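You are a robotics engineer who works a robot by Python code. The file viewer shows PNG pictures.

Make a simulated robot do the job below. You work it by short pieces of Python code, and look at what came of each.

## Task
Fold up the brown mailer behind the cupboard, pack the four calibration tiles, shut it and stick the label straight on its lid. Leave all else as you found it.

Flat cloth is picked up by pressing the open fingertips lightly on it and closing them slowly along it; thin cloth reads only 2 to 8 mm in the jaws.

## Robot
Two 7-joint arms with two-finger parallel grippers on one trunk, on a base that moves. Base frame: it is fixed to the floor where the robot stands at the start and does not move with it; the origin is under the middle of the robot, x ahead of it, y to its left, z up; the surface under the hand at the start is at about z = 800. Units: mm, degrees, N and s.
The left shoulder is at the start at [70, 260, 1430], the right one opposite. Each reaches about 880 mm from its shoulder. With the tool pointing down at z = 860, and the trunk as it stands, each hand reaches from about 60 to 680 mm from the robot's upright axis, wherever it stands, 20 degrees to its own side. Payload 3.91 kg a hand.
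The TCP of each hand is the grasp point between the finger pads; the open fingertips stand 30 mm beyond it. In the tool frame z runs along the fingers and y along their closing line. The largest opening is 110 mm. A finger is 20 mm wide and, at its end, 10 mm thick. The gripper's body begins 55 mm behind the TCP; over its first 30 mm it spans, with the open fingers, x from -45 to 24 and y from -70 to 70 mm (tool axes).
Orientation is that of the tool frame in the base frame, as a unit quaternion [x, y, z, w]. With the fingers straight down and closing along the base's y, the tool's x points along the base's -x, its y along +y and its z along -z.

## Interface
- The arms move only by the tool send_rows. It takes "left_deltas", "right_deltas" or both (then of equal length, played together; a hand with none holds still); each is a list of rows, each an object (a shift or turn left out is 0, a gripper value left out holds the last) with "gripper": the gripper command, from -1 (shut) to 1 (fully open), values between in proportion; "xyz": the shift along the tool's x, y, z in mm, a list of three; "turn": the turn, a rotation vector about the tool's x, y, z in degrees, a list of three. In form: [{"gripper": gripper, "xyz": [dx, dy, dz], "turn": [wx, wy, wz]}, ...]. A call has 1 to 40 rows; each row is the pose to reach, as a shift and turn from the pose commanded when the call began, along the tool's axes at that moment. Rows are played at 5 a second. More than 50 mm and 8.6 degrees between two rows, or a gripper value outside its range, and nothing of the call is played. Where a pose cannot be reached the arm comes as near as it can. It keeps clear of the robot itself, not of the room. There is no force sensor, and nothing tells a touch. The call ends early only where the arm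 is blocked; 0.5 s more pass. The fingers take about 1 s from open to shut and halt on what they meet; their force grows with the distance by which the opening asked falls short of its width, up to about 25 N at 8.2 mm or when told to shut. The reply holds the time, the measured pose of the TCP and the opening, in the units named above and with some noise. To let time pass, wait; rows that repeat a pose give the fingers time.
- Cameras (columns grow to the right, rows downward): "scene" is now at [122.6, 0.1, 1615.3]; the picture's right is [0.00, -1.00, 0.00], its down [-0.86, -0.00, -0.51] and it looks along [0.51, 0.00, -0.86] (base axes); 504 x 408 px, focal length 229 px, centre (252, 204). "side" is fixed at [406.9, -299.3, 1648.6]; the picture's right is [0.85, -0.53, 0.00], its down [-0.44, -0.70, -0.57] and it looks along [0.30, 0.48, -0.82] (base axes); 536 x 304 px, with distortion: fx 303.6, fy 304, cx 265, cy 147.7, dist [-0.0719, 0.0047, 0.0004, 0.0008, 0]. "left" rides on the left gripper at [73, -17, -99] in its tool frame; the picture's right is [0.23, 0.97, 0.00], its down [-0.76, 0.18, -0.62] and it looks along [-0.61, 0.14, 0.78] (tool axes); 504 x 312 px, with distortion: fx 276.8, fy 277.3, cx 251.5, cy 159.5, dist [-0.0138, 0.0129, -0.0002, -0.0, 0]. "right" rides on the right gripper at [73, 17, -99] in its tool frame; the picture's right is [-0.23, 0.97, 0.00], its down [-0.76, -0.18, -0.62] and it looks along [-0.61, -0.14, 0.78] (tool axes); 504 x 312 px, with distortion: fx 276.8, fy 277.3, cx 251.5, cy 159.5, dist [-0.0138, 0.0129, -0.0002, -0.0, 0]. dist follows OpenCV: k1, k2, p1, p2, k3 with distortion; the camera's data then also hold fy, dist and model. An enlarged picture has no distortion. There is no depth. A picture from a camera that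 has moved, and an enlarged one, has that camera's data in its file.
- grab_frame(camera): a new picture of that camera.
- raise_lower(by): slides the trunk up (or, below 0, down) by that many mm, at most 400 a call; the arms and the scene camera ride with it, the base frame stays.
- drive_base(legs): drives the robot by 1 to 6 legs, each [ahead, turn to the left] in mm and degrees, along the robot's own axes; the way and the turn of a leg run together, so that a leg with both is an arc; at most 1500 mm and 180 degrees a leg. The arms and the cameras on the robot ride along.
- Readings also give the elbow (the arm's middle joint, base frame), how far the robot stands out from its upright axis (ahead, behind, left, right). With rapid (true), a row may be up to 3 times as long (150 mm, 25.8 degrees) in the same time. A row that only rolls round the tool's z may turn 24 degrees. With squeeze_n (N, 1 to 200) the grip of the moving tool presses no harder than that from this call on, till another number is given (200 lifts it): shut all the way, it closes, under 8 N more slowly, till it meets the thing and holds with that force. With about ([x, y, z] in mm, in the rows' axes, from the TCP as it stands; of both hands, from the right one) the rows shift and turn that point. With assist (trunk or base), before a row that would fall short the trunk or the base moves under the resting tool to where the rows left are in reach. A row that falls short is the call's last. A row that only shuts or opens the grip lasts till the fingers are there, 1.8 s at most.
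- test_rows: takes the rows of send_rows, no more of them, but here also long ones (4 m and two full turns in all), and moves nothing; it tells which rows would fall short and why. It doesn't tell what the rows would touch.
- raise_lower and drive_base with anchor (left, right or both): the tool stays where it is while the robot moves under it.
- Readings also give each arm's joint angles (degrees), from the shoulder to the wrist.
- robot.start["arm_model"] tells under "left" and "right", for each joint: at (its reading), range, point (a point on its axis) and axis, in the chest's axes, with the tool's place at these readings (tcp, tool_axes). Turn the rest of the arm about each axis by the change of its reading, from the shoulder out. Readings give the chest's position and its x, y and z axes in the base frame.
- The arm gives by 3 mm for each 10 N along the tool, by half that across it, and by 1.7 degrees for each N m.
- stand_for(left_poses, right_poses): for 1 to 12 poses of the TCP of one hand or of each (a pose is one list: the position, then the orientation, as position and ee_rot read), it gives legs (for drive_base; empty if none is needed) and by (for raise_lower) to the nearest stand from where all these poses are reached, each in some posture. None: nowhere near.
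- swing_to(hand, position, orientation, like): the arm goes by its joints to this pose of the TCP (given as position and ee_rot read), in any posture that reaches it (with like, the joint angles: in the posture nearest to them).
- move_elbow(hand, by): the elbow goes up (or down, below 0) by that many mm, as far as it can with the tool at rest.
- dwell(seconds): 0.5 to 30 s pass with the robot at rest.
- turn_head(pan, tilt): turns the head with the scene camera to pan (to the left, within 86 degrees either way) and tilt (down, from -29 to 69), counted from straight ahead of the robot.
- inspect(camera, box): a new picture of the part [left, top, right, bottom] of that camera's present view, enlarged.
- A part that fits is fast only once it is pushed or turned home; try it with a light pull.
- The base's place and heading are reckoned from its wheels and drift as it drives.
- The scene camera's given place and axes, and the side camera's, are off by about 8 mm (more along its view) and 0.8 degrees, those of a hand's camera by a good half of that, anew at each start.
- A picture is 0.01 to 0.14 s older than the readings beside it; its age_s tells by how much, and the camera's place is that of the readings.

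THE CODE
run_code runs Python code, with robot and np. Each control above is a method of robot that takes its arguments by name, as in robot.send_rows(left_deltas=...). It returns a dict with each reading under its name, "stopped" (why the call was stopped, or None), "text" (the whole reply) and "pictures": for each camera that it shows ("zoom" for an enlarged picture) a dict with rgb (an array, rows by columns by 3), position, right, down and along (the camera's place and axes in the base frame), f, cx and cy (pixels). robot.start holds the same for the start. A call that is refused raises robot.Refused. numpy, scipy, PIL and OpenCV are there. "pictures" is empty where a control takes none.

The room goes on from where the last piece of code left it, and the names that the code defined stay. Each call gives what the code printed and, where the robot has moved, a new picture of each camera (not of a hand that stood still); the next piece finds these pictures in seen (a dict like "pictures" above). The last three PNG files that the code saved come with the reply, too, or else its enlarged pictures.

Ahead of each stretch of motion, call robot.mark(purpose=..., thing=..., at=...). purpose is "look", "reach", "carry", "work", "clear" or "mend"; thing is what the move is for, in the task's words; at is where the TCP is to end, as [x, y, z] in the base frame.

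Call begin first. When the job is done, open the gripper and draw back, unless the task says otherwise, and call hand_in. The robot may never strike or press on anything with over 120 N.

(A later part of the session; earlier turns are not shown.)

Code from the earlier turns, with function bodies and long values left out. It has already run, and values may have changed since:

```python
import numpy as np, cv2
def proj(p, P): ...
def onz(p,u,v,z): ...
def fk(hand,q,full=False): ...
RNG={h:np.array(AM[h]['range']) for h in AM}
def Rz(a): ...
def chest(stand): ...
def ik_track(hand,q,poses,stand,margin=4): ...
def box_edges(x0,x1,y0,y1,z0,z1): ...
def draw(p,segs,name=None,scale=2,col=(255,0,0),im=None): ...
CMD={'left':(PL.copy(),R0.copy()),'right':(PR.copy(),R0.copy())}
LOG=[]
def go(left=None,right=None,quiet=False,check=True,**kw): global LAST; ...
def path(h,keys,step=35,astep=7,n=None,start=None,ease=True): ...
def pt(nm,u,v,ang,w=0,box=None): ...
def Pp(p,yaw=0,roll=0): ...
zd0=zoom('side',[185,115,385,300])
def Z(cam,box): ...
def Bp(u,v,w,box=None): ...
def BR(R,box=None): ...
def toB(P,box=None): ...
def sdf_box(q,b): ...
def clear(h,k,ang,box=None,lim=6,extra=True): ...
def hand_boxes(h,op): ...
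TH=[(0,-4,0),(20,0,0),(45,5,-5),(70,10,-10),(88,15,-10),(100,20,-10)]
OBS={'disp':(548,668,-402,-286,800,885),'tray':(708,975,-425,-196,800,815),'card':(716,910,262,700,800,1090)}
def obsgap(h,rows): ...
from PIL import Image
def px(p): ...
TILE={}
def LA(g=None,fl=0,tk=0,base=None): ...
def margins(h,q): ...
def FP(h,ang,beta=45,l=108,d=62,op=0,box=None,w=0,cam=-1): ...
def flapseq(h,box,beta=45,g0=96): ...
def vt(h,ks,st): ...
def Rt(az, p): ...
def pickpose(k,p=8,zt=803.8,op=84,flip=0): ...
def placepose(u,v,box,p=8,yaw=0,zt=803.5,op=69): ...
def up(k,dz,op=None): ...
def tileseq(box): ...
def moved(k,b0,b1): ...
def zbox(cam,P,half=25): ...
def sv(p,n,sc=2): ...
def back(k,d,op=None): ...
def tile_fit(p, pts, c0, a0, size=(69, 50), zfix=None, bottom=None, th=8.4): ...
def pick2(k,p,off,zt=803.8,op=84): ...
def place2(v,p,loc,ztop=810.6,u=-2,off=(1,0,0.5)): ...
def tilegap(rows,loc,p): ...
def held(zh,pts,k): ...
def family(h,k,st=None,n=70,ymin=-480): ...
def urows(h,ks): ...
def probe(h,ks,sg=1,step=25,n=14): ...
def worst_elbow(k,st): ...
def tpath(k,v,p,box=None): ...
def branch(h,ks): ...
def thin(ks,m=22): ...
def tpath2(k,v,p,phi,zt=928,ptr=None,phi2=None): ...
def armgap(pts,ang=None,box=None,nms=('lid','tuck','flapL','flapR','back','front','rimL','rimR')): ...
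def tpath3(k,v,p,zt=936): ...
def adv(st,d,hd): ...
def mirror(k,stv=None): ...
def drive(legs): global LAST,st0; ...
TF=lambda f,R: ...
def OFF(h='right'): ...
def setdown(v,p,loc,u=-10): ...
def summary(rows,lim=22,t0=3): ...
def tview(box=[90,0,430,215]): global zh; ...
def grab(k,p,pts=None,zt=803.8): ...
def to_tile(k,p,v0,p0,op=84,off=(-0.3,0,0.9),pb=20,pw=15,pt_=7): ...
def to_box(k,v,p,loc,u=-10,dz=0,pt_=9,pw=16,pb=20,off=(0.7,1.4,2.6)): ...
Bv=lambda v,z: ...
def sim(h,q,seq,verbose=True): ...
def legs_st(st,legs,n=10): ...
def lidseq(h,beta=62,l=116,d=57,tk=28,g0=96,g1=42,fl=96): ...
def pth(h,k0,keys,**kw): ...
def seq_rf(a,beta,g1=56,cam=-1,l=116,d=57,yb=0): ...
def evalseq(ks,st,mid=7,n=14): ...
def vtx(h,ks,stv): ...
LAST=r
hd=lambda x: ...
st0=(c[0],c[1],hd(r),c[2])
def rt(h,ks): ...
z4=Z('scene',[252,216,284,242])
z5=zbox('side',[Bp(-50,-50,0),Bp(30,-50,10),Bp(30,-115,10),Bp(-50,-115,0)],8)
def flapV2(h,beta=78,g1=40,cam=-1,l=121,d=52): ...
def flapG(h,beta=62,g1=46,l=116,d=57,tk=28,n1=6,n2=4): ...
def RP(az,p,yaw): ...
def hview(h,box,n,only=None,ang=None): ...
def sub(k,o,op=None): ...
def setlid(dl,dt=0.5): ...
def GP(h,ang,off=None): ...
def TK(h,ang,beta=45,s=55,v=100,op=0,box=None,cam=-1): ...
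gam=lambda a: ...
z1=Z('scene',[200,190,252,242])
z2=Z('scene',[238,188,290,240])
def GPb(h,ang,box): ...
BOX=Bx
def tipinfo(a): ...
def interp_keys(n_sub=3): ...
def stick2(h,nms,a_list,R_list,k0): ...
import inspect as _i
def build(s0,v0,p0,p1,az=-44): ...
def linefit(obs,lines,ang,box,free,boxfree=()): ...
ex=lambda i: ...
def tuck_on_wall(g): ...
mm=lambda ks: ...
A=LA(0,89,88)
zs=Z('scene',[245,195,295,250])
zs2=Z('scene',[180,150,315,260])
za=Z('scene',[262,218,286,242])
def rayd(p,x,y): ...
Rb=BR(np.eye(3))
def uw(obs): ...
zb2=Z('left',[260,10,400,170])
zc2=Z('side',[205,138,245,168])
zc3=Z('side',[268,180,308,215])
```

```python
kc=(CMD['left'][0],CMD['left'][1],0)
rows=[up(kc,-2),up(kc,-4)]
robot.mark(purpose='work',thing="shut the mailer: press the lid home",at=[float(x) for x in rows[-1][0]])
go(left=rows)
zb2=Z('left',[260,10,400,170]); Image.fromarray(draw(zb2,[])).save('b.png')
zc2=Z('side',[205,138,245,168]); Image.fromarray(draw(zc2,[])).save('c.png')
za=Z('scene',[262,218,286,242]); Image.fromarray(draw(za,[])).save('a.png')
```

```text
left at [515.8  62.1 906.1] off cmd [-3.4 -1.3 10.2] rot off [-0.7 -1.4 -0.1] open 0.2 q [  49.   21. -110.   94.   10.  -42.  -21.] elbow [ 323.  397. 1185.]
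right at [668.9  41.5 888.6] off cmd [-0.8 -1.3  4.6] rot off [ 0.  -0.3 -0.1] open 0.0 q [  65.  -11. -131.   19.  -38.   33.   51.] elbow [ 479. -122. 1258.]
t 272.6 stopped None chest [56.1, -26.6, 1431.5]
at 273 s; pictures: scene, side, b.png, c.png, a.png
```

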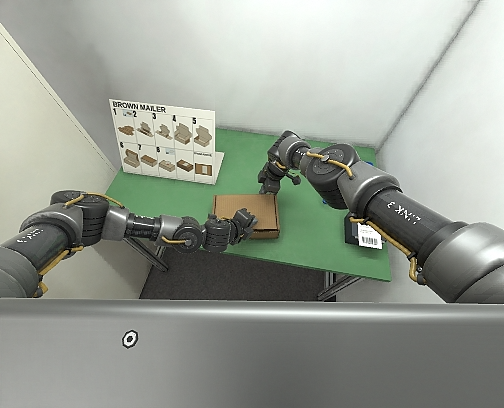

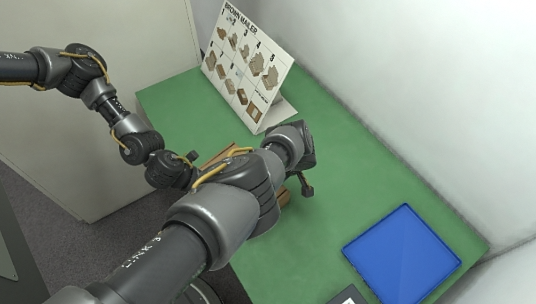

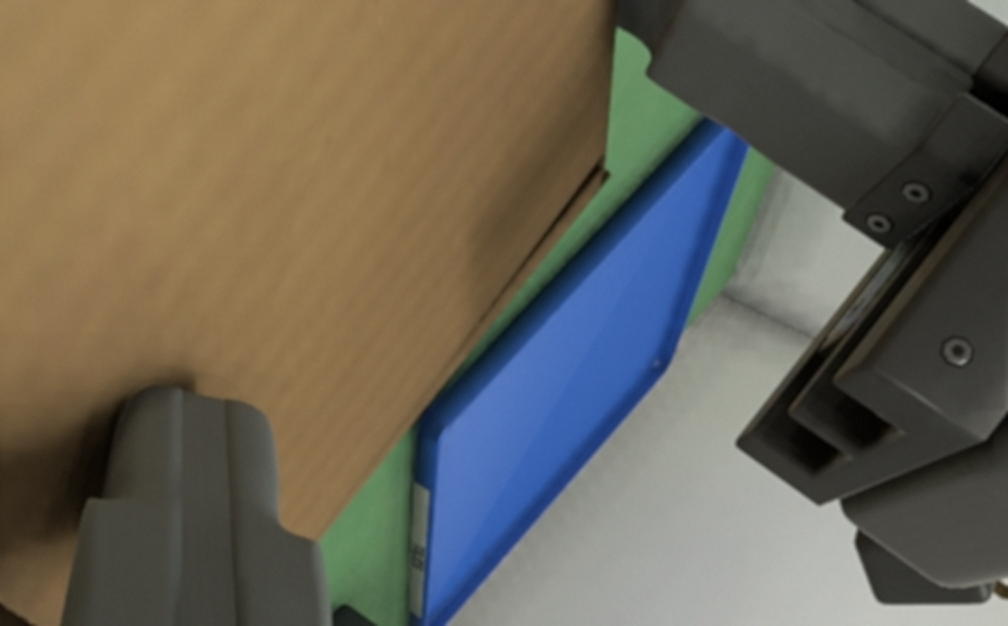

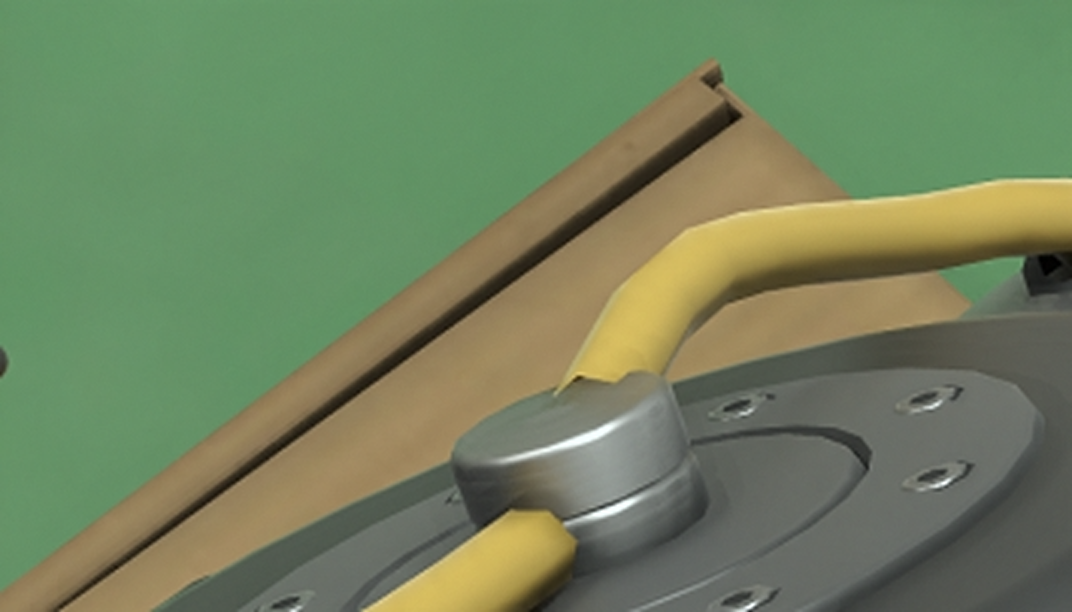

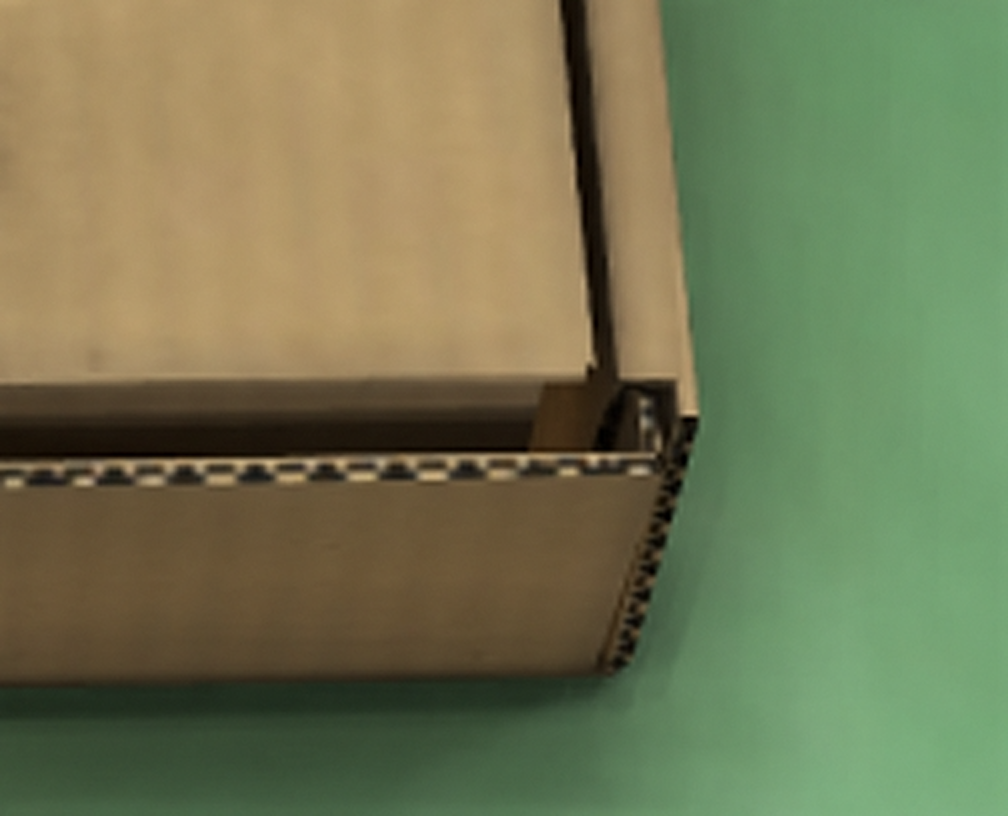

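```python
names=['zd','zl2','zl3','zr','S0','z','z2','zr2','z0','zd0','zd2','p','pz','z1','zt','u','c2','z3','zh','z4','z5','z6']
from PIL import ImageDraw
W=Image.new('RGB',(5*300,5*230))
for i,n in enumerate(names):
    im=Image.fromarray(globals()[n]['rgb']).resize((300,230)); ImageDraw.Draw(im).text((5,5),n,fill=(255,255,0)); W.paste(im,((i%5)*300,(i//5)*230))
W.save('a.png')
import os,glob; print(sorted(glob.glob('*.png'))[:60])
```

```text
['a.png', 'b.png', 'c.png', 'card.png', 'd.png', 'o1.png', 'o2.png', 'o3.png', 's.png', 't1.png', 't2.png', 't3.png']
at 273 s; pictures: a.png
```

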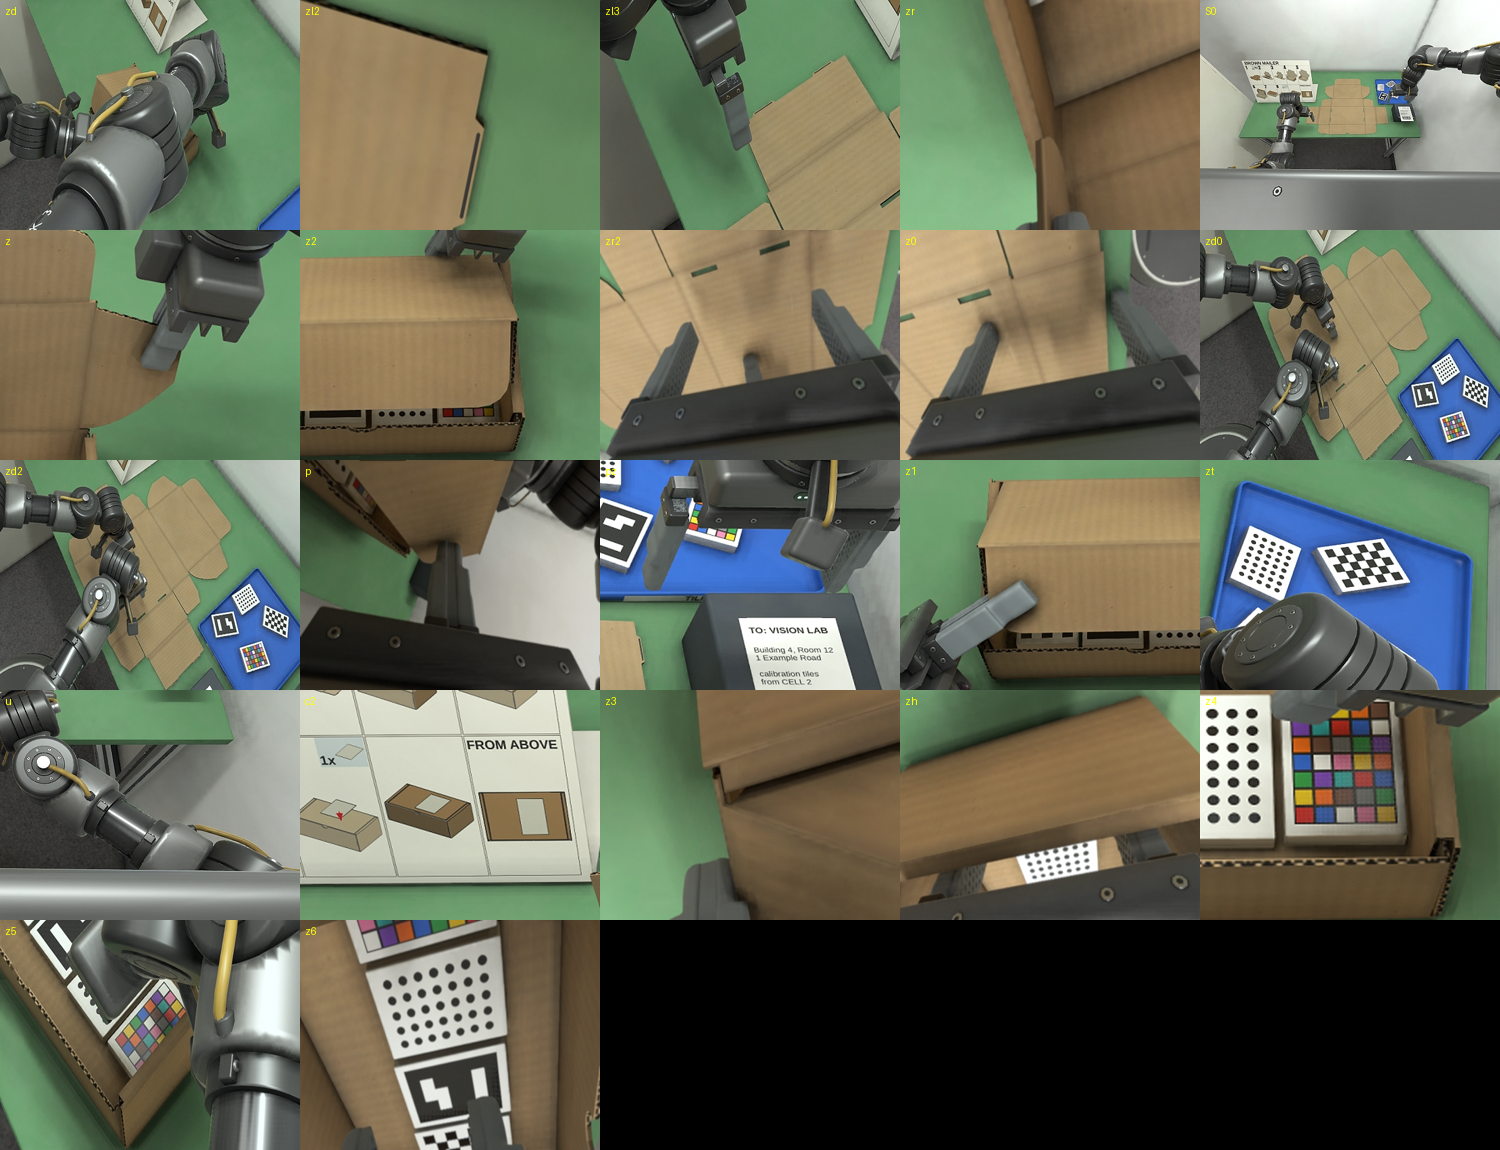

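```python
Image.fromarray(draw(z4,[])).save('a.png'); Image.fromarray(draw(z5,[])).save('b.png'); Image.fromarray(draw(zd0,[])).save('c.png')
print(z4['position'],z5['position'],zd0['position'],zd0['f'])
```

```text
[ 181.84319742   -3.02111673 1617.58632943] [ 411.24150488 -299.86523154 1645.10287697] [ 406.9 -299.3 1648.6] 490.3
at 273 s; pictures: a.png, b.png, c.png
```

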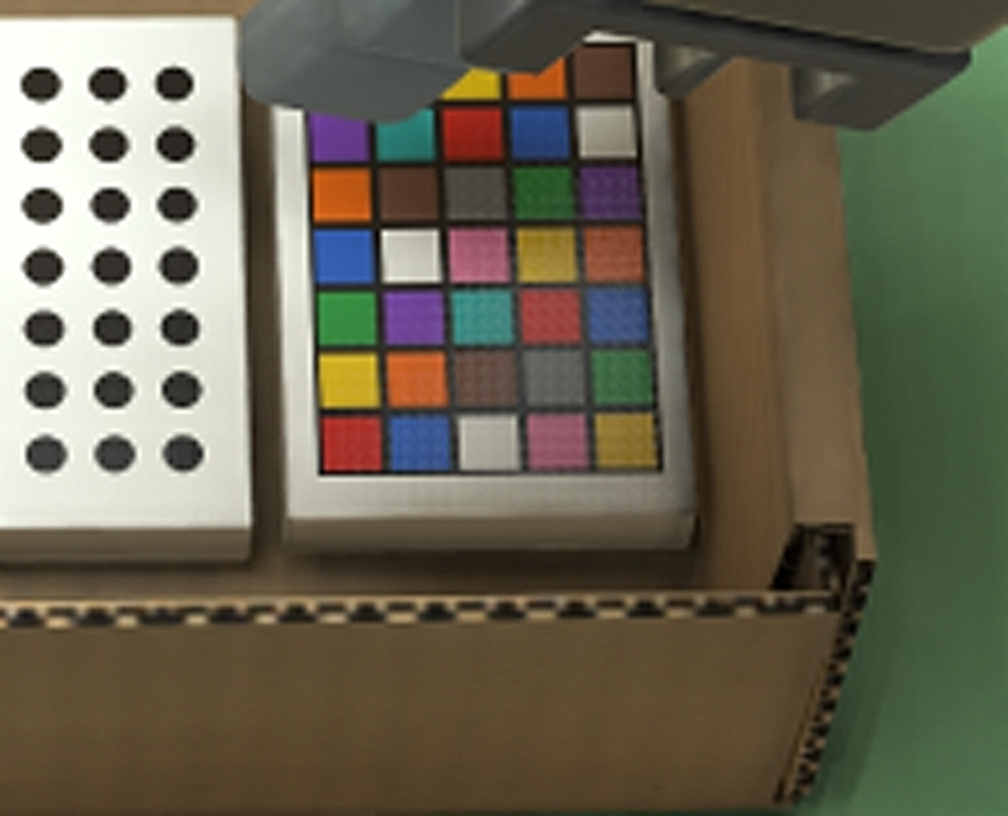

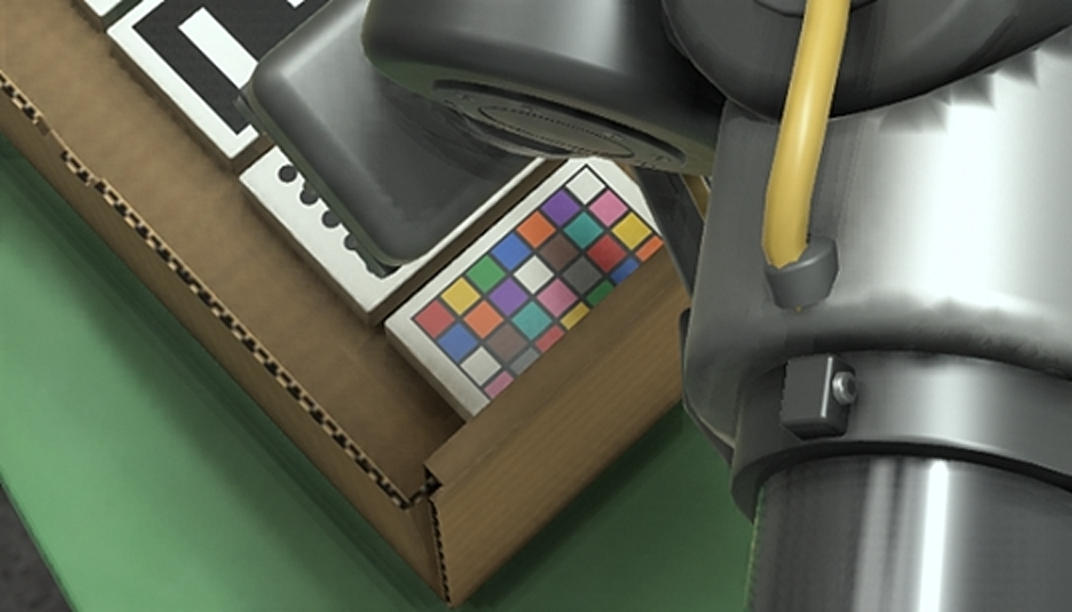

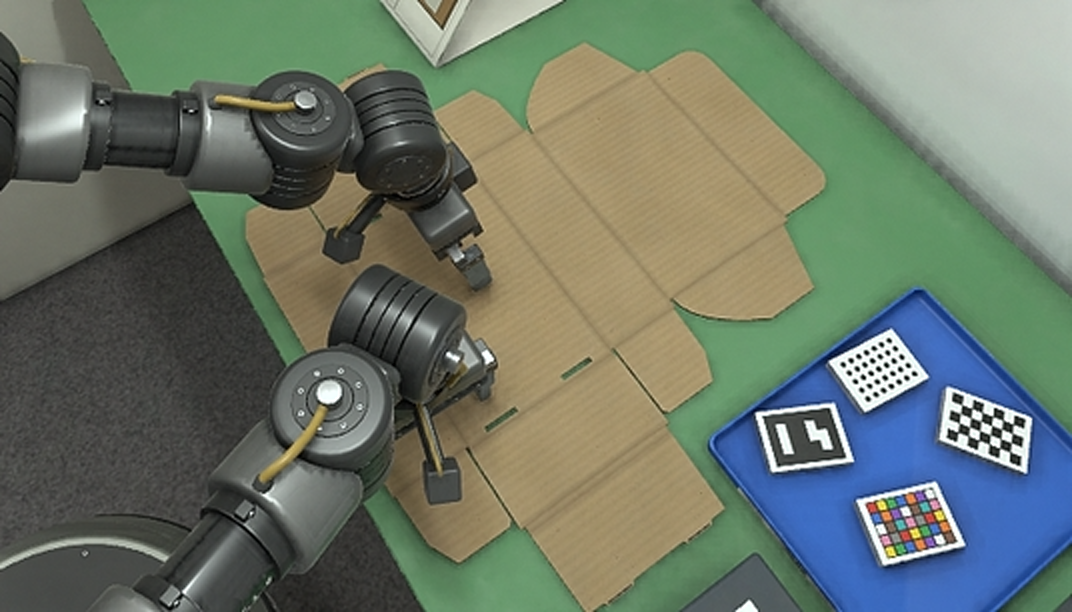

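```python
def crop(p,box,s=6,name='a.png'):
    im=Image.fromarray(p['rgb']).crop(box).resize(((box[2]-box[0])*s,(box[3]-box[1])*s),Image.BICUBIC); im.save(name)
# rectified top view of the flat blank
def rect(p,z,x0,x1,y0,y1,s=3):
    X,Y=np.meshgrid(np.arange(x1,x0,-1/s),np.arange(y1,y0,-1/s),indexing='ij')
    uv=proj(p,np.c_[X.ravel(),Y.ravel(),np.full(X.size,z)]).astype(np.float32)
    return cv2.remap(p['rgb'],uv[:,0].reshape(X.shape),uv[:,1].reshape(X.shape),cv2.INTER_CUBIC)
P=lambda q:onz(zd0,*px(q),803.)
pts={'lid R back':(672,298),'lid R front':(786,222),'flapR a':(775,316),'flapR b':(815,288),'flapL a':(548,60),'flapL b':(583,43),'lid L back':(529,131),'lid L front':(643,71),'tuck a':(706,56),'tuck b':(824,178),'back R':(614,348)}
W={k:P(v) for k,v in pts.items()}
eu=W['lid R front']-W['lid R back']+W['lid L front']-W['lid L back']; eu/=np.linalg.norm(eu); ev=np.cross([0,0,1],eu); o=(W['lid R back']+W['lid L back'])/2
for k,v in W.items(): print(k,round((v-o)@eu,1),round((v-o)@ev,1))
im=rect(zd0,803,o[0]-110,o[0]+250,o[1]-200,o[1]+200,s=2.6); im=cv2.convertScaleAbs(im,alpha=2.0,beta=-150); Image.fromarray(im).save('a.png'); print(o,eu)
```

```text
lid R back 3.4 -111.6
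lid R front 147.0 -109.4
flapR a 71.6 -176.0
flapR b 121.9 -175.3
flapL a 66.1 176.5
flapL b 112.1 175.1
lid L back -3.4 111.6
lid L front 143.8 109.4
tuck a 214.3 88.7
tuck b 213.2 -93.0
back R -71.0 -121.2
[757.89257035  27.37046263 803.        ] [0.99996364 0.00852744 0.        ]
at 273 s; pictures: a.png
```

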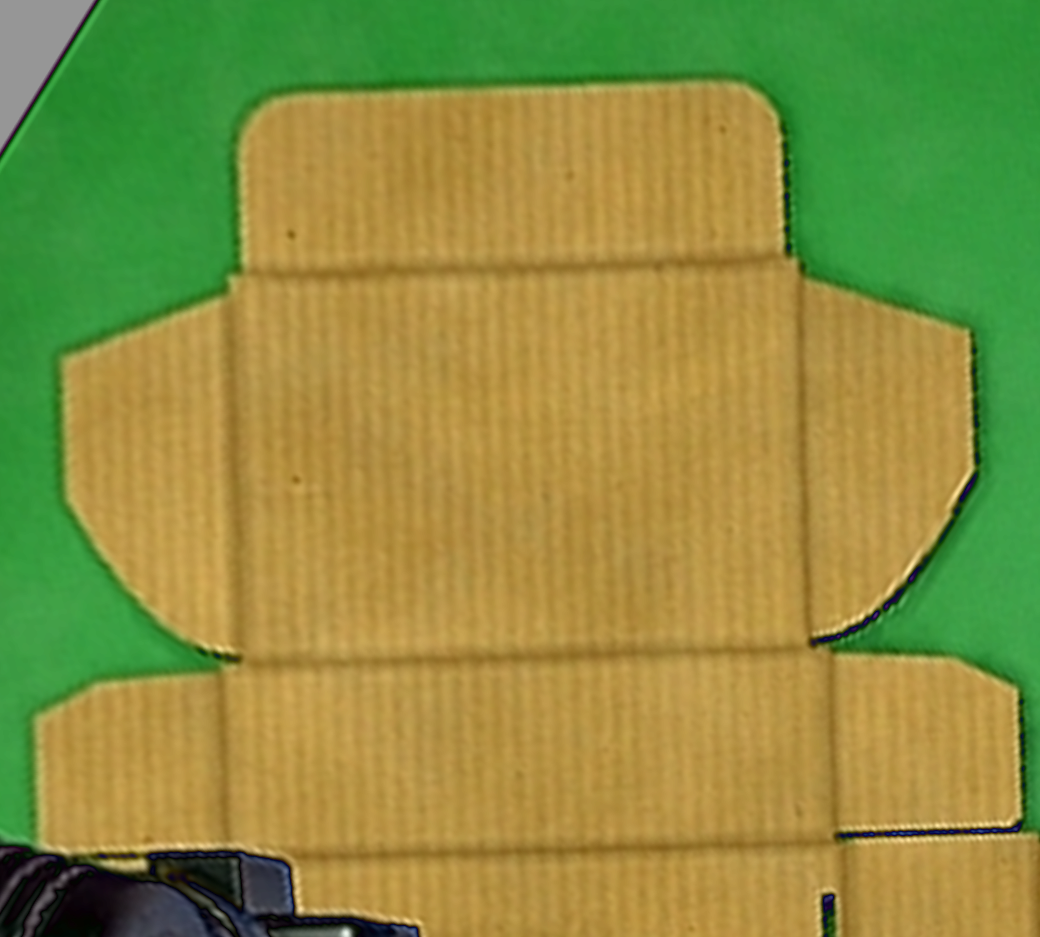

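```python
f=lambda p,q,w:toB(onz(p,*px(q),801+w)).round(1)
print('z4 rim end',f(z4,(797,525),77.5),f(z4,(852,525),77.5),'wall top',f(z4,(400,608),74.5),'foot',f(z4,(780,802),-1))
print('z4 tile',[f(z4,q,11.8) for q in [(287,515),(695,510),(275,110),(672,100),(250,527),(238,18)]],'wall foot',f(z4,(712,540),1.5),f(z4,(690,110),1.5))
print('z4 pattern',[f(z4,q,11.8) for q in [(320,475),(662,471)]])
print('now rim end',f(za,(620,381),77.5),f(za,(677,381),77.5),'wall top',f(za,(400,468),74.5),'foot',f(za,(605,672),-1))
print('later pattern',[f(zs,q,11.8) for q in [(390,534),(553,531)]])
Image.fromarray(draw(z2,[])).save('a.png')
```

```text
z4 rim end [ -85.6 -111.8   77.5] [ -85.7 -117.9   77.5] wall top [-93.1 -67.3  74.5] foot [ -88.2 -117.3   -1. ]
z4 tile [array([-54.9, -59. ,  11.8]), array([ -55.5, -108.4,   11.8]), array([ -0.3, -60. ,  11.8]), array([  -0.2, -109.7,   11.8]), array([-56.4, -54.4,  11.8]), array([ 12.7, -55.9,  11.8])] wall foot [ -55.1 -111.4    1.5] [   3.5 -113.1    1.5]
z4 pattern [array([-49.8, -63.2,  11.8]), array([ -50.3, -104.8,   11.8])]
now rim end [ -72.9 -113.2   77.5] [ -73.1 -119.5   77.5] wall top [-81.4 -88.6  74.5] foot [ -75.7 -119.1   -1. ]
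later pattern [array([-49.7, -63.1,  11.8]), array([ -49.8, -105.1,   11.8])]
at 273 s; pictures: a.png
```

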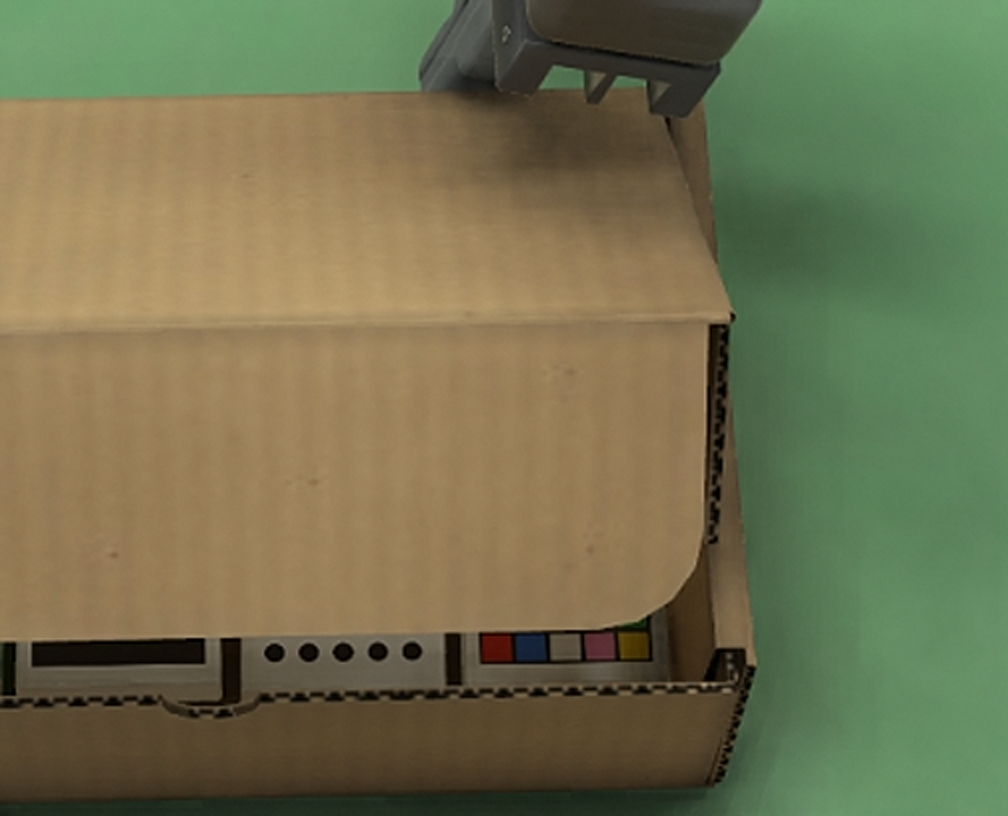

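```python
def rectB(p,w,u0=-110,u1=40,v0=-130,v1=130,s=3.8):
    U,V=np.meshgrid(np.arange(u1,u0,-1/s),np.arange(v1,v0,-1/s),indexing='ij')
    X=np.array(BOX['c'])+np.c_[U.ravel(),V.ravel(),np.full(U.size,w)]@Rb.T
    uv=proj(p,X).astype(np.float32)
    im=cv2.remap(p['rgb'],uv[:,0].reshape(U.shape),uv[:,1].reshape(U.shape),cv2.INTER_CUBIC)
    for u in range(u0,u1,10): cv2.line(im,(0,int((u1-u)*s)),(im.shape[1],int((u1-u)*s)),(255,0,0) if u%50==0 else (0,200,255),1) if u%50==0 else None
    for v in (-100,-50,0,50,100): cv2.line(im,(int((v1-v)*s),0),(int((v1-v)*s),im.shape[0]),(255,0,0),1)
    return im
ims=[rectB(p_,11.8,-75,25) for p_ in (z4,z5,z1,z2)]
Image.fromarray(np.vstack(ims)).save('a.png')
for i in range(76,91):
    r=LOG[i]; print(i,r['t'],'L',toB(np.array(r['left_position'])).round(0),round(r['left_opening']),'R',toB(np.array(r['right_position'])).round(0),round(r['right_opening']),r['robot x, y, heading'])
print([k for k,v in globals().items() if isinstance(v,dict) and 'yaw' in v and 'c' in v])
```

```text
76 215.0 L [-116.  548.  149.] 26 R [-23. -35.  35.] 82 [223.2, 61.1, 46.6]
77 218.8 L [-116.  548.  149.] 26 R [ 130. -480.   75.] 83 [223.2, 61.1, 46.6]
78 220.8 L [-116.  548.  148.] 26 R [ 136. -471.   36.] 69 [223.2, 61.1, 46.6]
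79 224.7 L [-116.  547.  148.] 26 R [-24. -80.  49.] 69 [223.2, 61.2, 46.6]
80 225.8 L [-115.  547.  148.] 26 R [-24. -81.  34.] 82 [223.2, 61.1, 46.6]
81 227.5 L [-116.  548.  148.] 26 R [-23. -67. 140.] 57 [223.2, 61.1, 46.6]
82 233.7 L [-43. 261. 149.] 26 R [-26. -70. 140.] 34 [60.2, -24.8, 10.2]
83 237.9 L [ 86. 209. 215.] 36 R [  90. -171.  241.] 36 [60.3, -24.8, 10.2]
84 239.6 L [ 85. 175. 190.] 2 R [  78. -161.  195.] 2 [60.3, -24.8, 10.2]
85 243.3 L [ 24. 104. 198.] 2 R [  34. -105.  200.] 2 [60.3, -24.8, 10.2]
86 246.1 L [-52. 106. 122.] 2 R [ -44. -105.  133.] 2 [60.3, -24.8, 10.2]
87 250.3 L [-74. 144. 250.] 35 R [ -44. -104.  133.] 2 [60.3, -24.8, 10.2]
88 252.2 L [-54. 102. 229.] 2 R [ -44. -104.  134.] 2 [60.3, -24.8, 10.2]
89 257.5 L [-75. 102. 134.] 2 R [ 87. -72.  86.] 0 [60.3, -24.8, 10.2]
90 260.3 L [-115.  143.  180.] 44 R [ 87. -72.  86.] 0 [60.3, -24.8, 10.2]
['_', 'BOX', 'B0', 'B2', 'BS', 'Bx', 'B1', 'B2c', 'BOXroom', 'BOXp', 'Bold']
at 273 s; pictures: a.png
```

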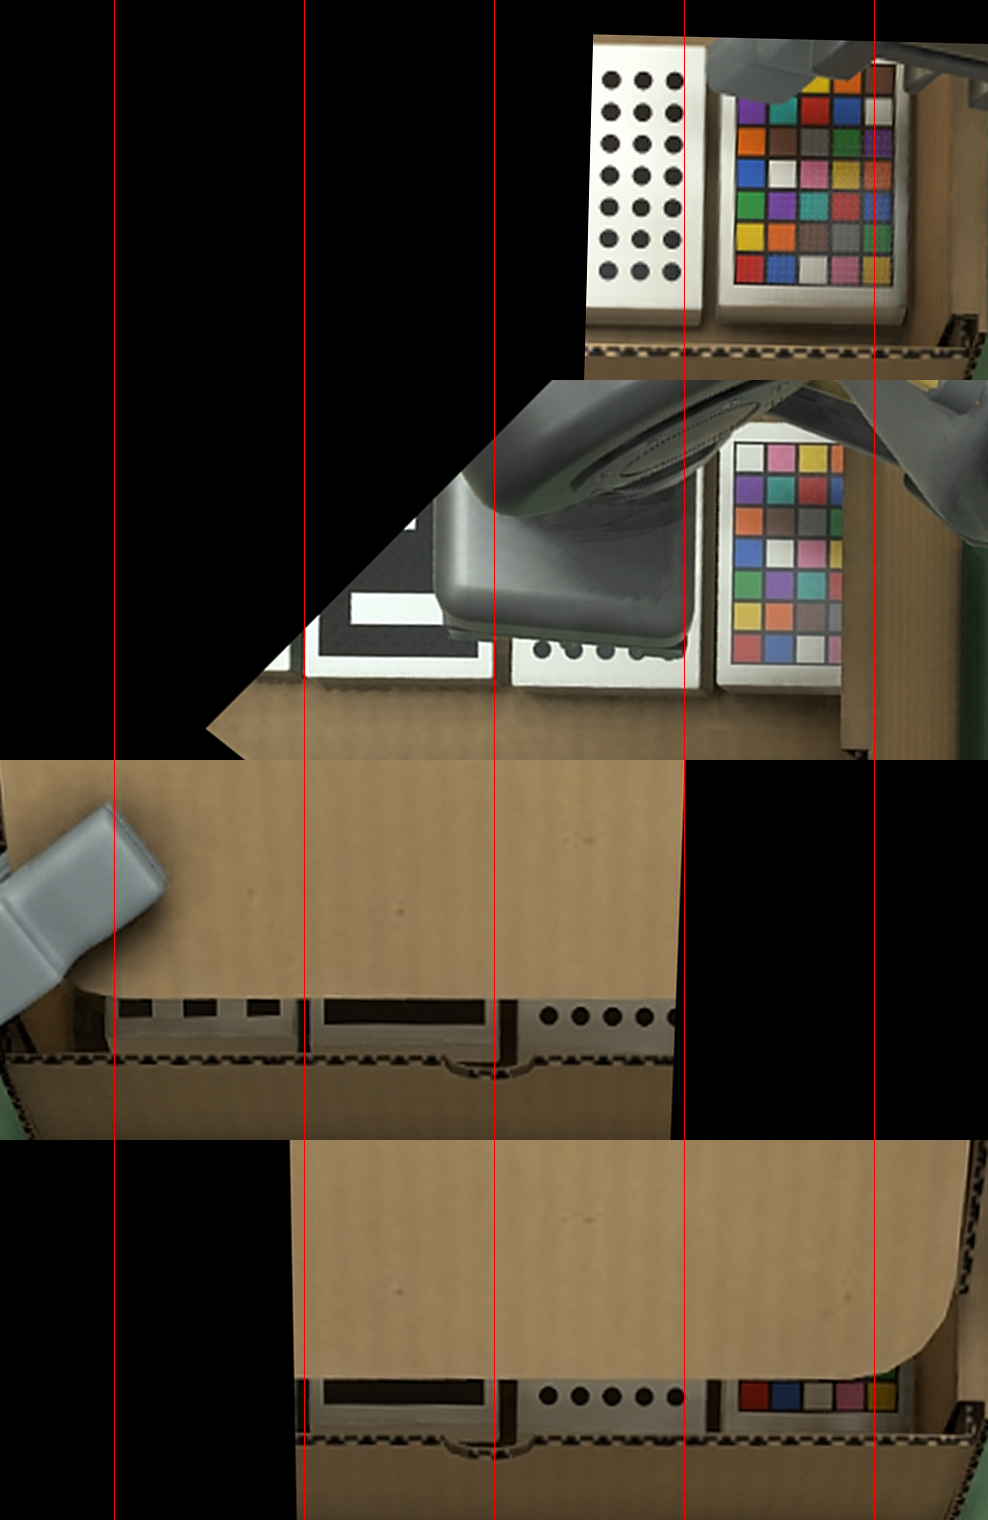

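```python
print(OBS); print(BR(np.eye(3)).T@CMD['right'][1], LAST['chest position'], st0)
```

```text
{'disp': (547, 658, -404, -288, 800, 873), 'tray': (708, 975, -425, -196, 800, 815), 'card': (716, 910, 262, 700, 800, 1090), 'label': (515, 632, -390, -309, 868, 877)}
[[-0.00207326 -0.99999765  0.00063386]
 [-0.95630251  0.00216799  0.29237102]
 [-0.2923717   0.         -0.95630476]] [56.1, -26.6, 1431.5] (58.5, -26.9, np.float64(10.083982499693539), 1431.8)
at 273 s; pictures: none, as the robot has not moved
```

```python
Rl=Pp(80,90); kG=(np.array([508,-350,875.]),Rl,30); kPre=(np.array([455,-345,890.]),Rl,30)
kPl=(Bp(-66,-45,94),BR(Pp(80,90)),0)
print('x,y,z axes',Rl.round(2).T)
def lookpose(p,roll,h=190,v=-107,u0=-77,slope=0.36):
    R=BR(Pp(p,90,roll)); C=Bp(u0-slope*h,v,77+h); P=C-R@np.array([73,17,-99.])
    d=R.T@(Bp(u0,v,77)-C); d/=np.linalg.norm(d)
    xy=np.array([d@[-0.23,0.97,0],d@[-0.76,-0.18,-0.62]])/(d@[-0.61,-0.14,0.78])*277+[251,159]
    return (P,R,30),xy
for p_ in (20,35,50):
    for r_ in (-25,-15,15,25):
        k,xy=lookpose(p_,r_); print(p_,r_,toB(k[0]).round(0),xy.round(0))
for nm,k in (('grasp',kG),('pre',kPre),('place',kPl)):
    print(nm,'worst',worst_elbow(k,st0))
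    for s in family('right',k,n=60): print('   ',s[0].round(0),s[1].round(0))
print(RNG['right'])
```

```text
x,y,z axes [[-0.   -1.   -0.  ]
 [-0.17  0.   -0.98]
 [ 0.98  0.   -0.17]]
20 -25 [-88. -83. 160.] [280.  90.]
20 -15 [-90. -62. 165.] [270.  36.]
20 15 [-103.  -11.  201.] [ 225. -212.]
20 25 [-109.    1.  217.] [ 193. -387.]
35 -25 [-62. -83. 178.] [359.  72.]
35 -15 [-66. -62. 183.] [353.  16.]
35 15 [-87. -11. 214.] [ 352. -261.]
35 25 [-98.   1. 229.] [ 363. -469.]
50 -25 [-42. -83. 203.] [459.  51.]
50 -15 [-47. -62. 206.] [459. -10.]
50 15 [-76. -11. 231.] [ 523. -326.]
50 25 [-89.   1. 242.] [ 603. -585.]
grasp worst -522
    [  0.  38. -78.  74.  76. -11. -35.] [ 217. -476. 1116.]
    [ -8.  36. -60.  77.  66.  -3. -41.] [ 181. -472. 1110.]
    [-13.  33. -48.  79.  58.   2. -46.] [ 154. -464. 1106.]
    [-19.  27. -30.  82.  43.  10. -55.] [ 112. -439. 1097.]
    [-23.  20. -16.  84.  31.  13. -63.] [  86. -411. 1090.]
    [-24.  15.  -7.  85.  21.  15. -69.] [  72. -387. 1085.]
    [-22.  -1.  22.  85. -12.  16. -88.] [  62. -296. 1070.]
    [-17.  -9.  39.  84. -31.  13. -99.] [  83. -247. 1064.]
    [ -11.  -14.   53.   82.  -45.    9. -107.] [ 109. -215. 1062.]
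    [   1.  -18.   80.   77.  -65.   -2. -120.] [ 170. -180. 1063.]
pre worst -536
    [-19.  34. -50.  86.  63.   3. -50.] [ 120. -477. 1117.]
    [-23.  31. -40.  88.  55.   7. -54.] [  95. -465. 1115.]
    [-28.  25. -25.  90.  42.  12. -60.] [  59. -439. 1111.]
    [-31.  19. -15.  91.  32.  15. -65.] [  38. -415. 1107.]
    [-32.  13.  -4.  92.  19.  17. -72.] [  20. -382. 1102.]
    [-32.   6.   8.  92.   5.  18. -79.] [  10. -341. 1096.]
    [-30.  -1.  19.  92.  -9.  18. -86.] [  10. -300. 1090.]
    [-27.  -9.  32.  92. -24.  16. -94.] [  23. -256. 1083.]
    [ -20.  -15.   48.   90.  -41.   12. -102.] [  52. -213. 1077.]
    [ -15.  -19.   60.   88.  -53.    8. -108.] [  79. -188. 1073.]
place worst -278
    [ 10.  -1. -80.  59.  70. -12. -60.] [ 236. -219. 1061.]
    [  5.  -3. -67.  63.  62.  -2. -68.] [ 205. -217. 1057.]
    [ -1.  -5. -55.  66.  53.   5. -76.] [ 175. -209. 1057.]
    [ -5.  -9. -43.  68.  42.  11. -85.] [ 148. -195. 1061.]
    [ -9. -13. -31.  71.  31.  15. -94.] [ 124. -176. 1067.]
    [ -12.  -18.  -21.   72.   19.   18. -102.] [ 107. -155. 1076.]
    [  49.  -15. -143.   62.  -63. -101.  112.] [ 402. -110. 1175.]
[[ -66.  170.]
 [ -23.  147.]
 [-147.  147.]
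 [   2.  144.]
 [ -84.   84.]
 [-115.  115.]
 [-172.  172.]]
at 273 s; pictures: none, as the robot has not moved
```

```python
kr=(CMD['right'][0],CMD['right'][1],0); q_now=np.array(LAST['right_joint angles'])
c_,Rc_=chest(st0)
def fkw(h,q): 
    t,R,pts,_=fk(h,q,True); return Rc_@t+c_,Rc_@R,pts@Rc_.T+c_
kUp=(kr[0]+Rb@[4,-14,62],kr[1],0)
qU=ik_track('right',q_now,[kUp[:2]]*2,st0)[-1][0]; print('up',qU.round(0),rt('right',[kUp]))
for p_,r_,h_ in ((35,-25,190),(45,-27,180),(50,-28,170)):
    k,xy=lookpose(p_,r_,h_); print('look',p_,r_,h_,toB(k[0]).round(0),xy.round(0),'worst',worst_elbow(k,st0))
    for s in family('right',k,n=50):
        if s[0][5]<-60: continue
        P_=[fkw('right',qU+(s[0]-qU)*t) for t in np.linspace(0,1,11)]
        print('   ',s[0].round(0),s[1].round(0),'min w',round(min(toB(x[0]+30*x[1][:,2])[2] for x in P_)),'mid',toB(P_[5][0]).round(0),'elb y',round(min(x[2][3][1] for x in P_)))
```

```text
up [  73.   -1. -116.   40.  -48.   20.   48.] ok
look 35 -25 190 [-62. -83. 178.] [359.  72.] worst -254
look 45 -27 180 [-44. -87. 183.] [422.  70.] worst -252
look 50 -28 170 [-34. -89. 182.] [459.  67.] worst -250
at 273 s; pictures: scene, side
```

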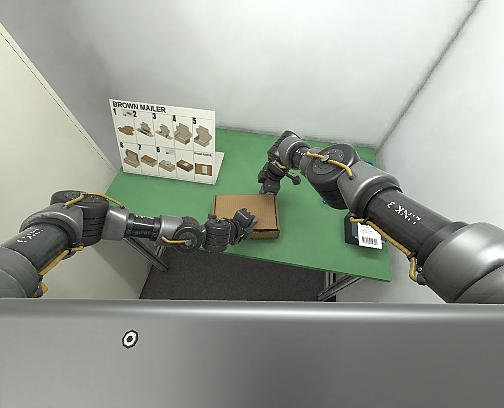

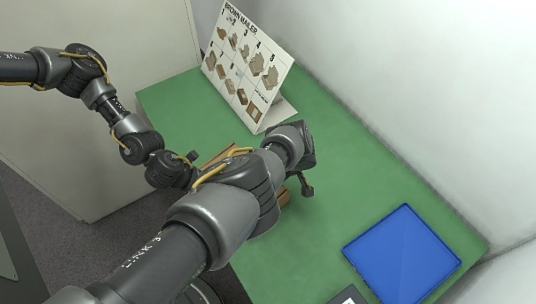

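```python
kPre=(np.array([440,-340,900.]),Rl,30)
def swingchk(h,q0,q1,op=0,pr=True):
    P_=[fkw(h,q0+(q1-q0)*t) for t in np.linspace(0,1,21)]
    if pr:
        for x in P_[::2]: print('   ',x[0].round(0),'z',x[1][:,2].round(2),'elb',x[2][3].round(0),clear(h,(x[0],x[1],op),A,lim=30)[:2],round(armgap(x[2])))
    print('obs',obsgap(h,[(x[0],x[1],op) for x in P_]))
    return P_
qP=ik_track('right',[-32,6,8,92,5,18,-79],[kPre[:2]]*2,st0)[-1][0]; print(qP.round(0))
swingchk('right',qU,qP);
print(LAST['stands out'])
```

```text
[-35.   5.   7.  96.   5.  17. -79.]
    [677.  30. 946.] z [-0.06  0.29 -0.96] elb [ 520. -176. 1311.] [] 149
    [573. 110. 909.] z [-0.24  0.52 -0.82] elb [ 495. -182. 1251.] ['tipp/lid 3', 'fingp/lid 26'] 95
    [494. 175. 913.] z [-0.33  0.73 -0.6 ] elb [ 460. -191. 1197.] ['tipp/front 15', 'fingp/front 28'] 69
    [450. 218. 939.] z [-0.29  0.89 -0.35] elb [ 418. -202. 1150.] ['cam/front -3', 'cam/lid -2'] 62
    [444. 232. 969.] z [-0.14  0.98 -0.13] elb [ 368. -217. 1111.] ['cam/front 3', 'cam/lid 6'] 62
    [465. 213. 986.] z [0.1  0.99 0.02] elb [ 311. -234. 1080.] ['cam/front 4', 'cam/lid 8'] 59
    [498. 158. 981.] z [0.38 0.92 0.08] elb [ 250. -253. 1061.] ['cam/front -5', 'cam/lid -1'] 57
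    [524.  67. 957.] z [0.64 0.77 0.06] elb [ 186. -273. 1052.] ['cam/front -2', 'cam/lid 7'] 55
    [526. -53. 924.] z [ 0.84  0.54 -0.02] elb [ 120. -295. 1057.] [] 94
    [ 498. -193.  899.] z [ 0.95  0.28 -0.11] elb [  55. -317. 1074.] [] 195
    [ 440. -340.  900.] z [ 0.98  0.   -0.17] elb [  -7. -338. 1104.] [] 320
obs {'disp': (50, 'tipp'), 'tray': (194, 'tipp'), 'card': (166, 'house'), 'label': (40, 'tipp')}
[670.0, 284.0, 447.0, 326.0]
at 273 s; pictures: none, as the robot has not moved
```

```python
import itertools,time
boxAABB=(-84,80,-122,122,0,85)
def hand_pts(h,op=0):
    return np.concatenate([np.array([a+(c-a)*t for a,c in box_edges(*b) for t in (0,.5,1)]) for b in hand_boxes(h,op).values()])
HPr=hand_pts('right',20)
def clr(P,R):
    V=HPr@R.T+P; d=sdf_box((V-BOX['c'])@Rb,boxAABB).min()
    return min(d,V[:,2].min()-800,*[sdf_box(V,o).min() for o in OBS.values()],V[:,1].min()+492)
def swcost(q0,q1):
    P_=[fkw('right',q0+(q1-q0)*t) for t in np.linspace(0,1,13)]
    L=sum(np.linalg.norm(P_[i+1][0]-P_[i][0]) for i in range(12))
    return L,min(clr(x[0],x[1]) for x in P_[1:]),min(x[2][3][1] for x in P_),P_
t0=time.time(); res=[]
starts=[]
for P0,p0,az0 in (((677,20,960),0,0),((650,-40,990),20,0),((640,-120,1000),35,0),((620,-200,1010),45,0),((600,-270,1020),50,0),((680,-200,1000),45,0),((680,-280,1000),45,-10)):
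    k=(np.array(P0,float),Rz(az0)@Pp(p0,90) if p0 else kr[1],0)
    o=ik_track('right',q_now,[x[:2] for x in path('right',[kUp,k])],st0)[-1]; starts.append((k,o[0])); print(P0,p0,o[0].round(0),o[1].round(0),round(o[2]))
ends=[]
for P1,p1 in (((440,-340,900),80),((470,-330,960),80),((520,-300,1000),75),((560,-220,1000),70),((600,-150,1000),65),((640,-80,1000),60),((620,-280,1020),70)):
    k=(np.array(P1,float),Pp(p1,90),20)
    for q0 in ([-20,10,0,80,10,16,-78],[-10,25,-35,70,45,5,-55]):
        o=ik_track('right',q0,[k[:2]]*2,st0)[-1]
        if o[2]<1 and o[1][1]>-400: ends.append((k,o[0]))
for (k0,q0),(k1,q1) in itertools.product(starts,ends):
    L,c,ey,_=swcost(q0,q1); tot=np.linalg.norm(k0[0]-kUp[0])+L+np.linalg.norm(k1[0]-kPre[0])
    if c>35 and ey>-400: res.append((round(tot),round(L),round(c),round(ey),k0[0],k1[0],q1.round(0)))
for r_ in sorted(res,key=lambda r:r[0])[:12]: print(r_)
print(np.linalg.norm(kUp[0]-kPre[0]),time.time()-t0)
```

```text
(677, 20, 960) 0 [  75.    2. -114.   46.  -49.   18.   48.] [ 528. -195. 1323.] 0
(650, -40, 990) 20 [  80.   11. -114.   82.  -60.  -26.   81.] [ 543. -248. 1352.] 0
(640, -120, 1000) 35 [  79.   22. -118.  100.  -57.  -50.   85.] [ 539. -326. 1351.] 0
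(620, -200, 1010) 45 [  79.   35. -125.  113.  -40.  -68.   72.] [ 516. -411. 1352.] 0
(600, -270, 1020) 50 [  77.   48. -143.  119.   32.  -71.   10.] [ 469. -492. 1347.] 0
(680, -200, 1000) 45 [  80.   35. -126.  102.  -28.  -58.   59.] [ 518. -408. 1355.] 0
(680, -280, 1000) 45 [  80.   42. -126.  102.  -30.  -59.   65.] [ 499. -452. 1361.] 0
(1067, 712, 47, -331, array([650., -40., 990.]), array([ 600., -150., 1000.]), array([ -0.,  13., -40., 107.,  52., -38., -91.]))
(1099, 667, 54, -331, array([ 640., -120., 1000.]), array([ 600., -150., 1000.]), array([ -0.,  13., -40., 107.,  52., -38., -91.]))
(1123, 969, 38, -365, array([650., -40., 990.]), array([ 470., -330.,  960.]), array([-35.,   9.,   2., 108.,  12.,   5., -78.]))
(1138, 708, 54, -257, array([650., -40., 990.]), array([ 640.,  -80., 1000.]), array([  9.,   3., -41.,  97.,  54., -44., -95.]))
(1161, 930, 39, -365, array([ 640., -120., 1000.]), array([ 470., -330.,  960.]), array([-35.,   9.,   2., 108.,  12.,   5., -78.]))
(1166, 945, 43, -354, array([650., -40., 990.]), array([ 520., -300., 1000.]), array([-29.,   9.,   0., 117.,  12., -15., -82.]))
(1171, 664, 65, -326, array([ 640., -120., 1000.]), array([ 640.,  -80., 1000.]), array([  9.,   3., -41.,  97.,  54., -44., -95.]))
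(1195, 898, 50, -354, array([ 640., -120., 1000.]), array([ 520., -300., 1000.]), array([-29.,   9.,   0., 117.,  12., -15., -82.]))
(1196, 885, 53, -338, array([650., -40., 990.]), array([ 620., -280., 1020.]), array([-12.,   9.,  -1., 112.,  10., -32., -83.]))
(1220, 832, 66, -338, array([ 640., -120., 1000.]), array([ 620., -280., 1020.]), array([-12.,   9.,  -1., 112.,  10., -32., -83.]))
(1246, 963, 48, -281, array([650., -40., 990.]), array([ 560., -220., 1000.]), array([-19.,  -0.,  -6., 115.,  17., -25., -94.]))
(1275, 915, 58, -326, array([ 640., -120., 1000.]), array([ 560., -220., 1000.]), array([-19.,  -0.,  -6., 115.,  17., -25., -94.]))
441.4792256485796 0.9205036163330078
at 273 s; pictures: none, as the robot has not moved
```

```python
def selfmotion(h,q,k,sgn,n=80):
    q=np.array(q,float); out=[]; prev=None
    for i in range(n):
        tcp,R_,pts,axs=fk(h,q,True); J=np.r_[np.cross(axs,tcp-pts).T,200*axs.T]; nv=np.linalg.svd(J)[2][-1]
        if prev is None: nv=nv*np.sign(nv[2])*sgn
        elif nv@prev<0: nv=-nv
        prev=nv; q2=q+5*nv
        if (q2<RNG[h][:,0]+4).any() or (q2>RNG[h][:,1]-4).any(): break
        o=ik_track(h,q2,[k[:2]],st0)[-1]; q=o[0]; out.append(o)
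    return out
for P0,p0,az0 in ((None,0,0),((700,0,965),25,10),((720,-40,985),45,10),((700,-60,975),40,5)):
    k=kUp if P0 is None else (np.array(P0,float),Rz(az0)@Pp(p0,90),0)
    rows=path('right',[kUp,k]) if P0 else [kUp]*2
    o=ik_track('right',q_now,[x[:2] for x in rows],st0)[-1]; print(P0,p0,o[0].round(0),o[1].round(0),round(o[2]))
    for x in selfmotion('right',o[0],k,1)[5::6]: print('     ',x[0].round(0),x[1].round(0),round(armgap(x[3])))
```

```text
None 0 [  73.   -1. -116.   40.  -48.   20.   48.] [ 520. -176. 1311.] 0
      [ 69.  -2. -98.  31. -59.  10.  32.] [ 510. -167. 1292.] 149
      [ 66.  -4. -80.  21. -66.  -3.  16.] [ 502. -154. 1283.] 149
      [ 63.  -5. -59.  16. -67. -19.   3.] [ 499. -153. 1278.] 149
      [ 59.  -4. -39.  19. -66. -38.  -6.] [ 494. -169. 1258.] 149
      [ 53.  -4. -20.  26. -63. -56. -16.] [ 479. -177. 1228.] 149
      [ 47.  -7.  -4.  35. -55. -72. -30.] [ 453. -170. 1196.] 149
      [ 41. -12.   5.  44. -40. -83. -48.] [ 424. -152. 1173.] 149
      [ 38. -15.   7.  50. -20. -87. -68.] [ 403. -134. 1163.] 149
      [ 37. -17.   5.  52.   2. -88. -88.] [ 394. -119. 1163.] 149
(700, 0, 965) 25 [  77.    5. -118.   66.  -47.  -23.   62.] [ 535. -212. 1334.] 0
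      [ 68.   9. -97.  64. -54. -34.  47.] [ 523. -236. 1289.] 160
      [ 59.  10. -77.  63. -57. -46.  32.] [ 502. -248. 1244.] 160
      [ 50.   9. -58.  64. -55. -59.  15.] [ 473. -250. 1201.] 160
      [ 42.   6. -42.  66. -46. -68.  -5.] [ 440. -242. 1164.] 160
      [ 35.   3. -34.  70. -31. -74. -27.] [ 409. -230. 1137.] 160
      [ 31.  -0. -30.  72. -12. -77. -49.] [ 385. -214. 1122.] 160
      [ 29.  -4. -28.  72.   9. -77. -70.] [ 368. -193. 1116.] 160
      [ 28.  -9. -25.  70.  28. -75. -92.] [ 357. -163. 1118.] 160
      [  29.  -16.  -17.   67.   45.  -69. -114.] [ 348. -124. 1129.] 160
(720, -40, 985) 45 [  77.   14. -122.   81.  -30.  -48.   57.] [ 539. -274. 1332.] 0
      [  67.   20. -104.   81.  -29.  -53.   37.] [ 519. -311. 1281.] 157
      [ 56.  22. -86.  82. -24. -58.  17.] [ 489. -331. 1230.] 157
      [ 45.  21. -71.  82. -15. -61.  -5.] [ 453. -334. 1184.] 157
      [ 36.  18. -57.  83.  -4. -63. -27.] [ 415. -321. 1144.] 157
      [ 29.  12. -45.  83.   8. -62. -50.] [ 378. -293. 1113.] 157
      [ 23.   4. -34.  82.  18. -60. -73.] [ 343. -249. 1093.] 157
      [ 19.  -6. -20.  81.  26. -56. -96.] [ 313. -192. 1088.] 157
      [  18.  -18.   -5.   81.   30.  -51. -118.] [ 292. -127. 1101.] 157
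(700, -60, 975) 40 [  76.   15. -120.   83.  -40.  -47.   66.] [ 538. -278. 1330.] 0
      [  66.   20. -100.   83.  -41.  -54.   48.] [ 517. -315. 1278.] 157
      [ 55.  23. -82.  83. -37. -61.  29.] [ 486. -335. 1227.] 157
      [ 44.  22. -67.  84. -28. -66.   8.] [ 450. -339. 1181.] 157
      [ 36.  19. -56.  85. -15. -69. -15.] [ 414. -331. 1145.] 157
      [ 29.  15. -47.  86.   1. -70. -38.] [ 381. -311. 1117.] 157
      [ 24.   9. -40.  85.  16. -69. -61.] [ 352. -279. 1097.] 157
      [ 20.   1. -31.  84.  30. -65. -84.] [ 325. -233. 1086.] 157
      [  18.  -10.  -18.   83.   38.  -59. -106.] [ 300. -174. 1088.] 157
at 273 s; pictures: none, as the robot has not moved
```

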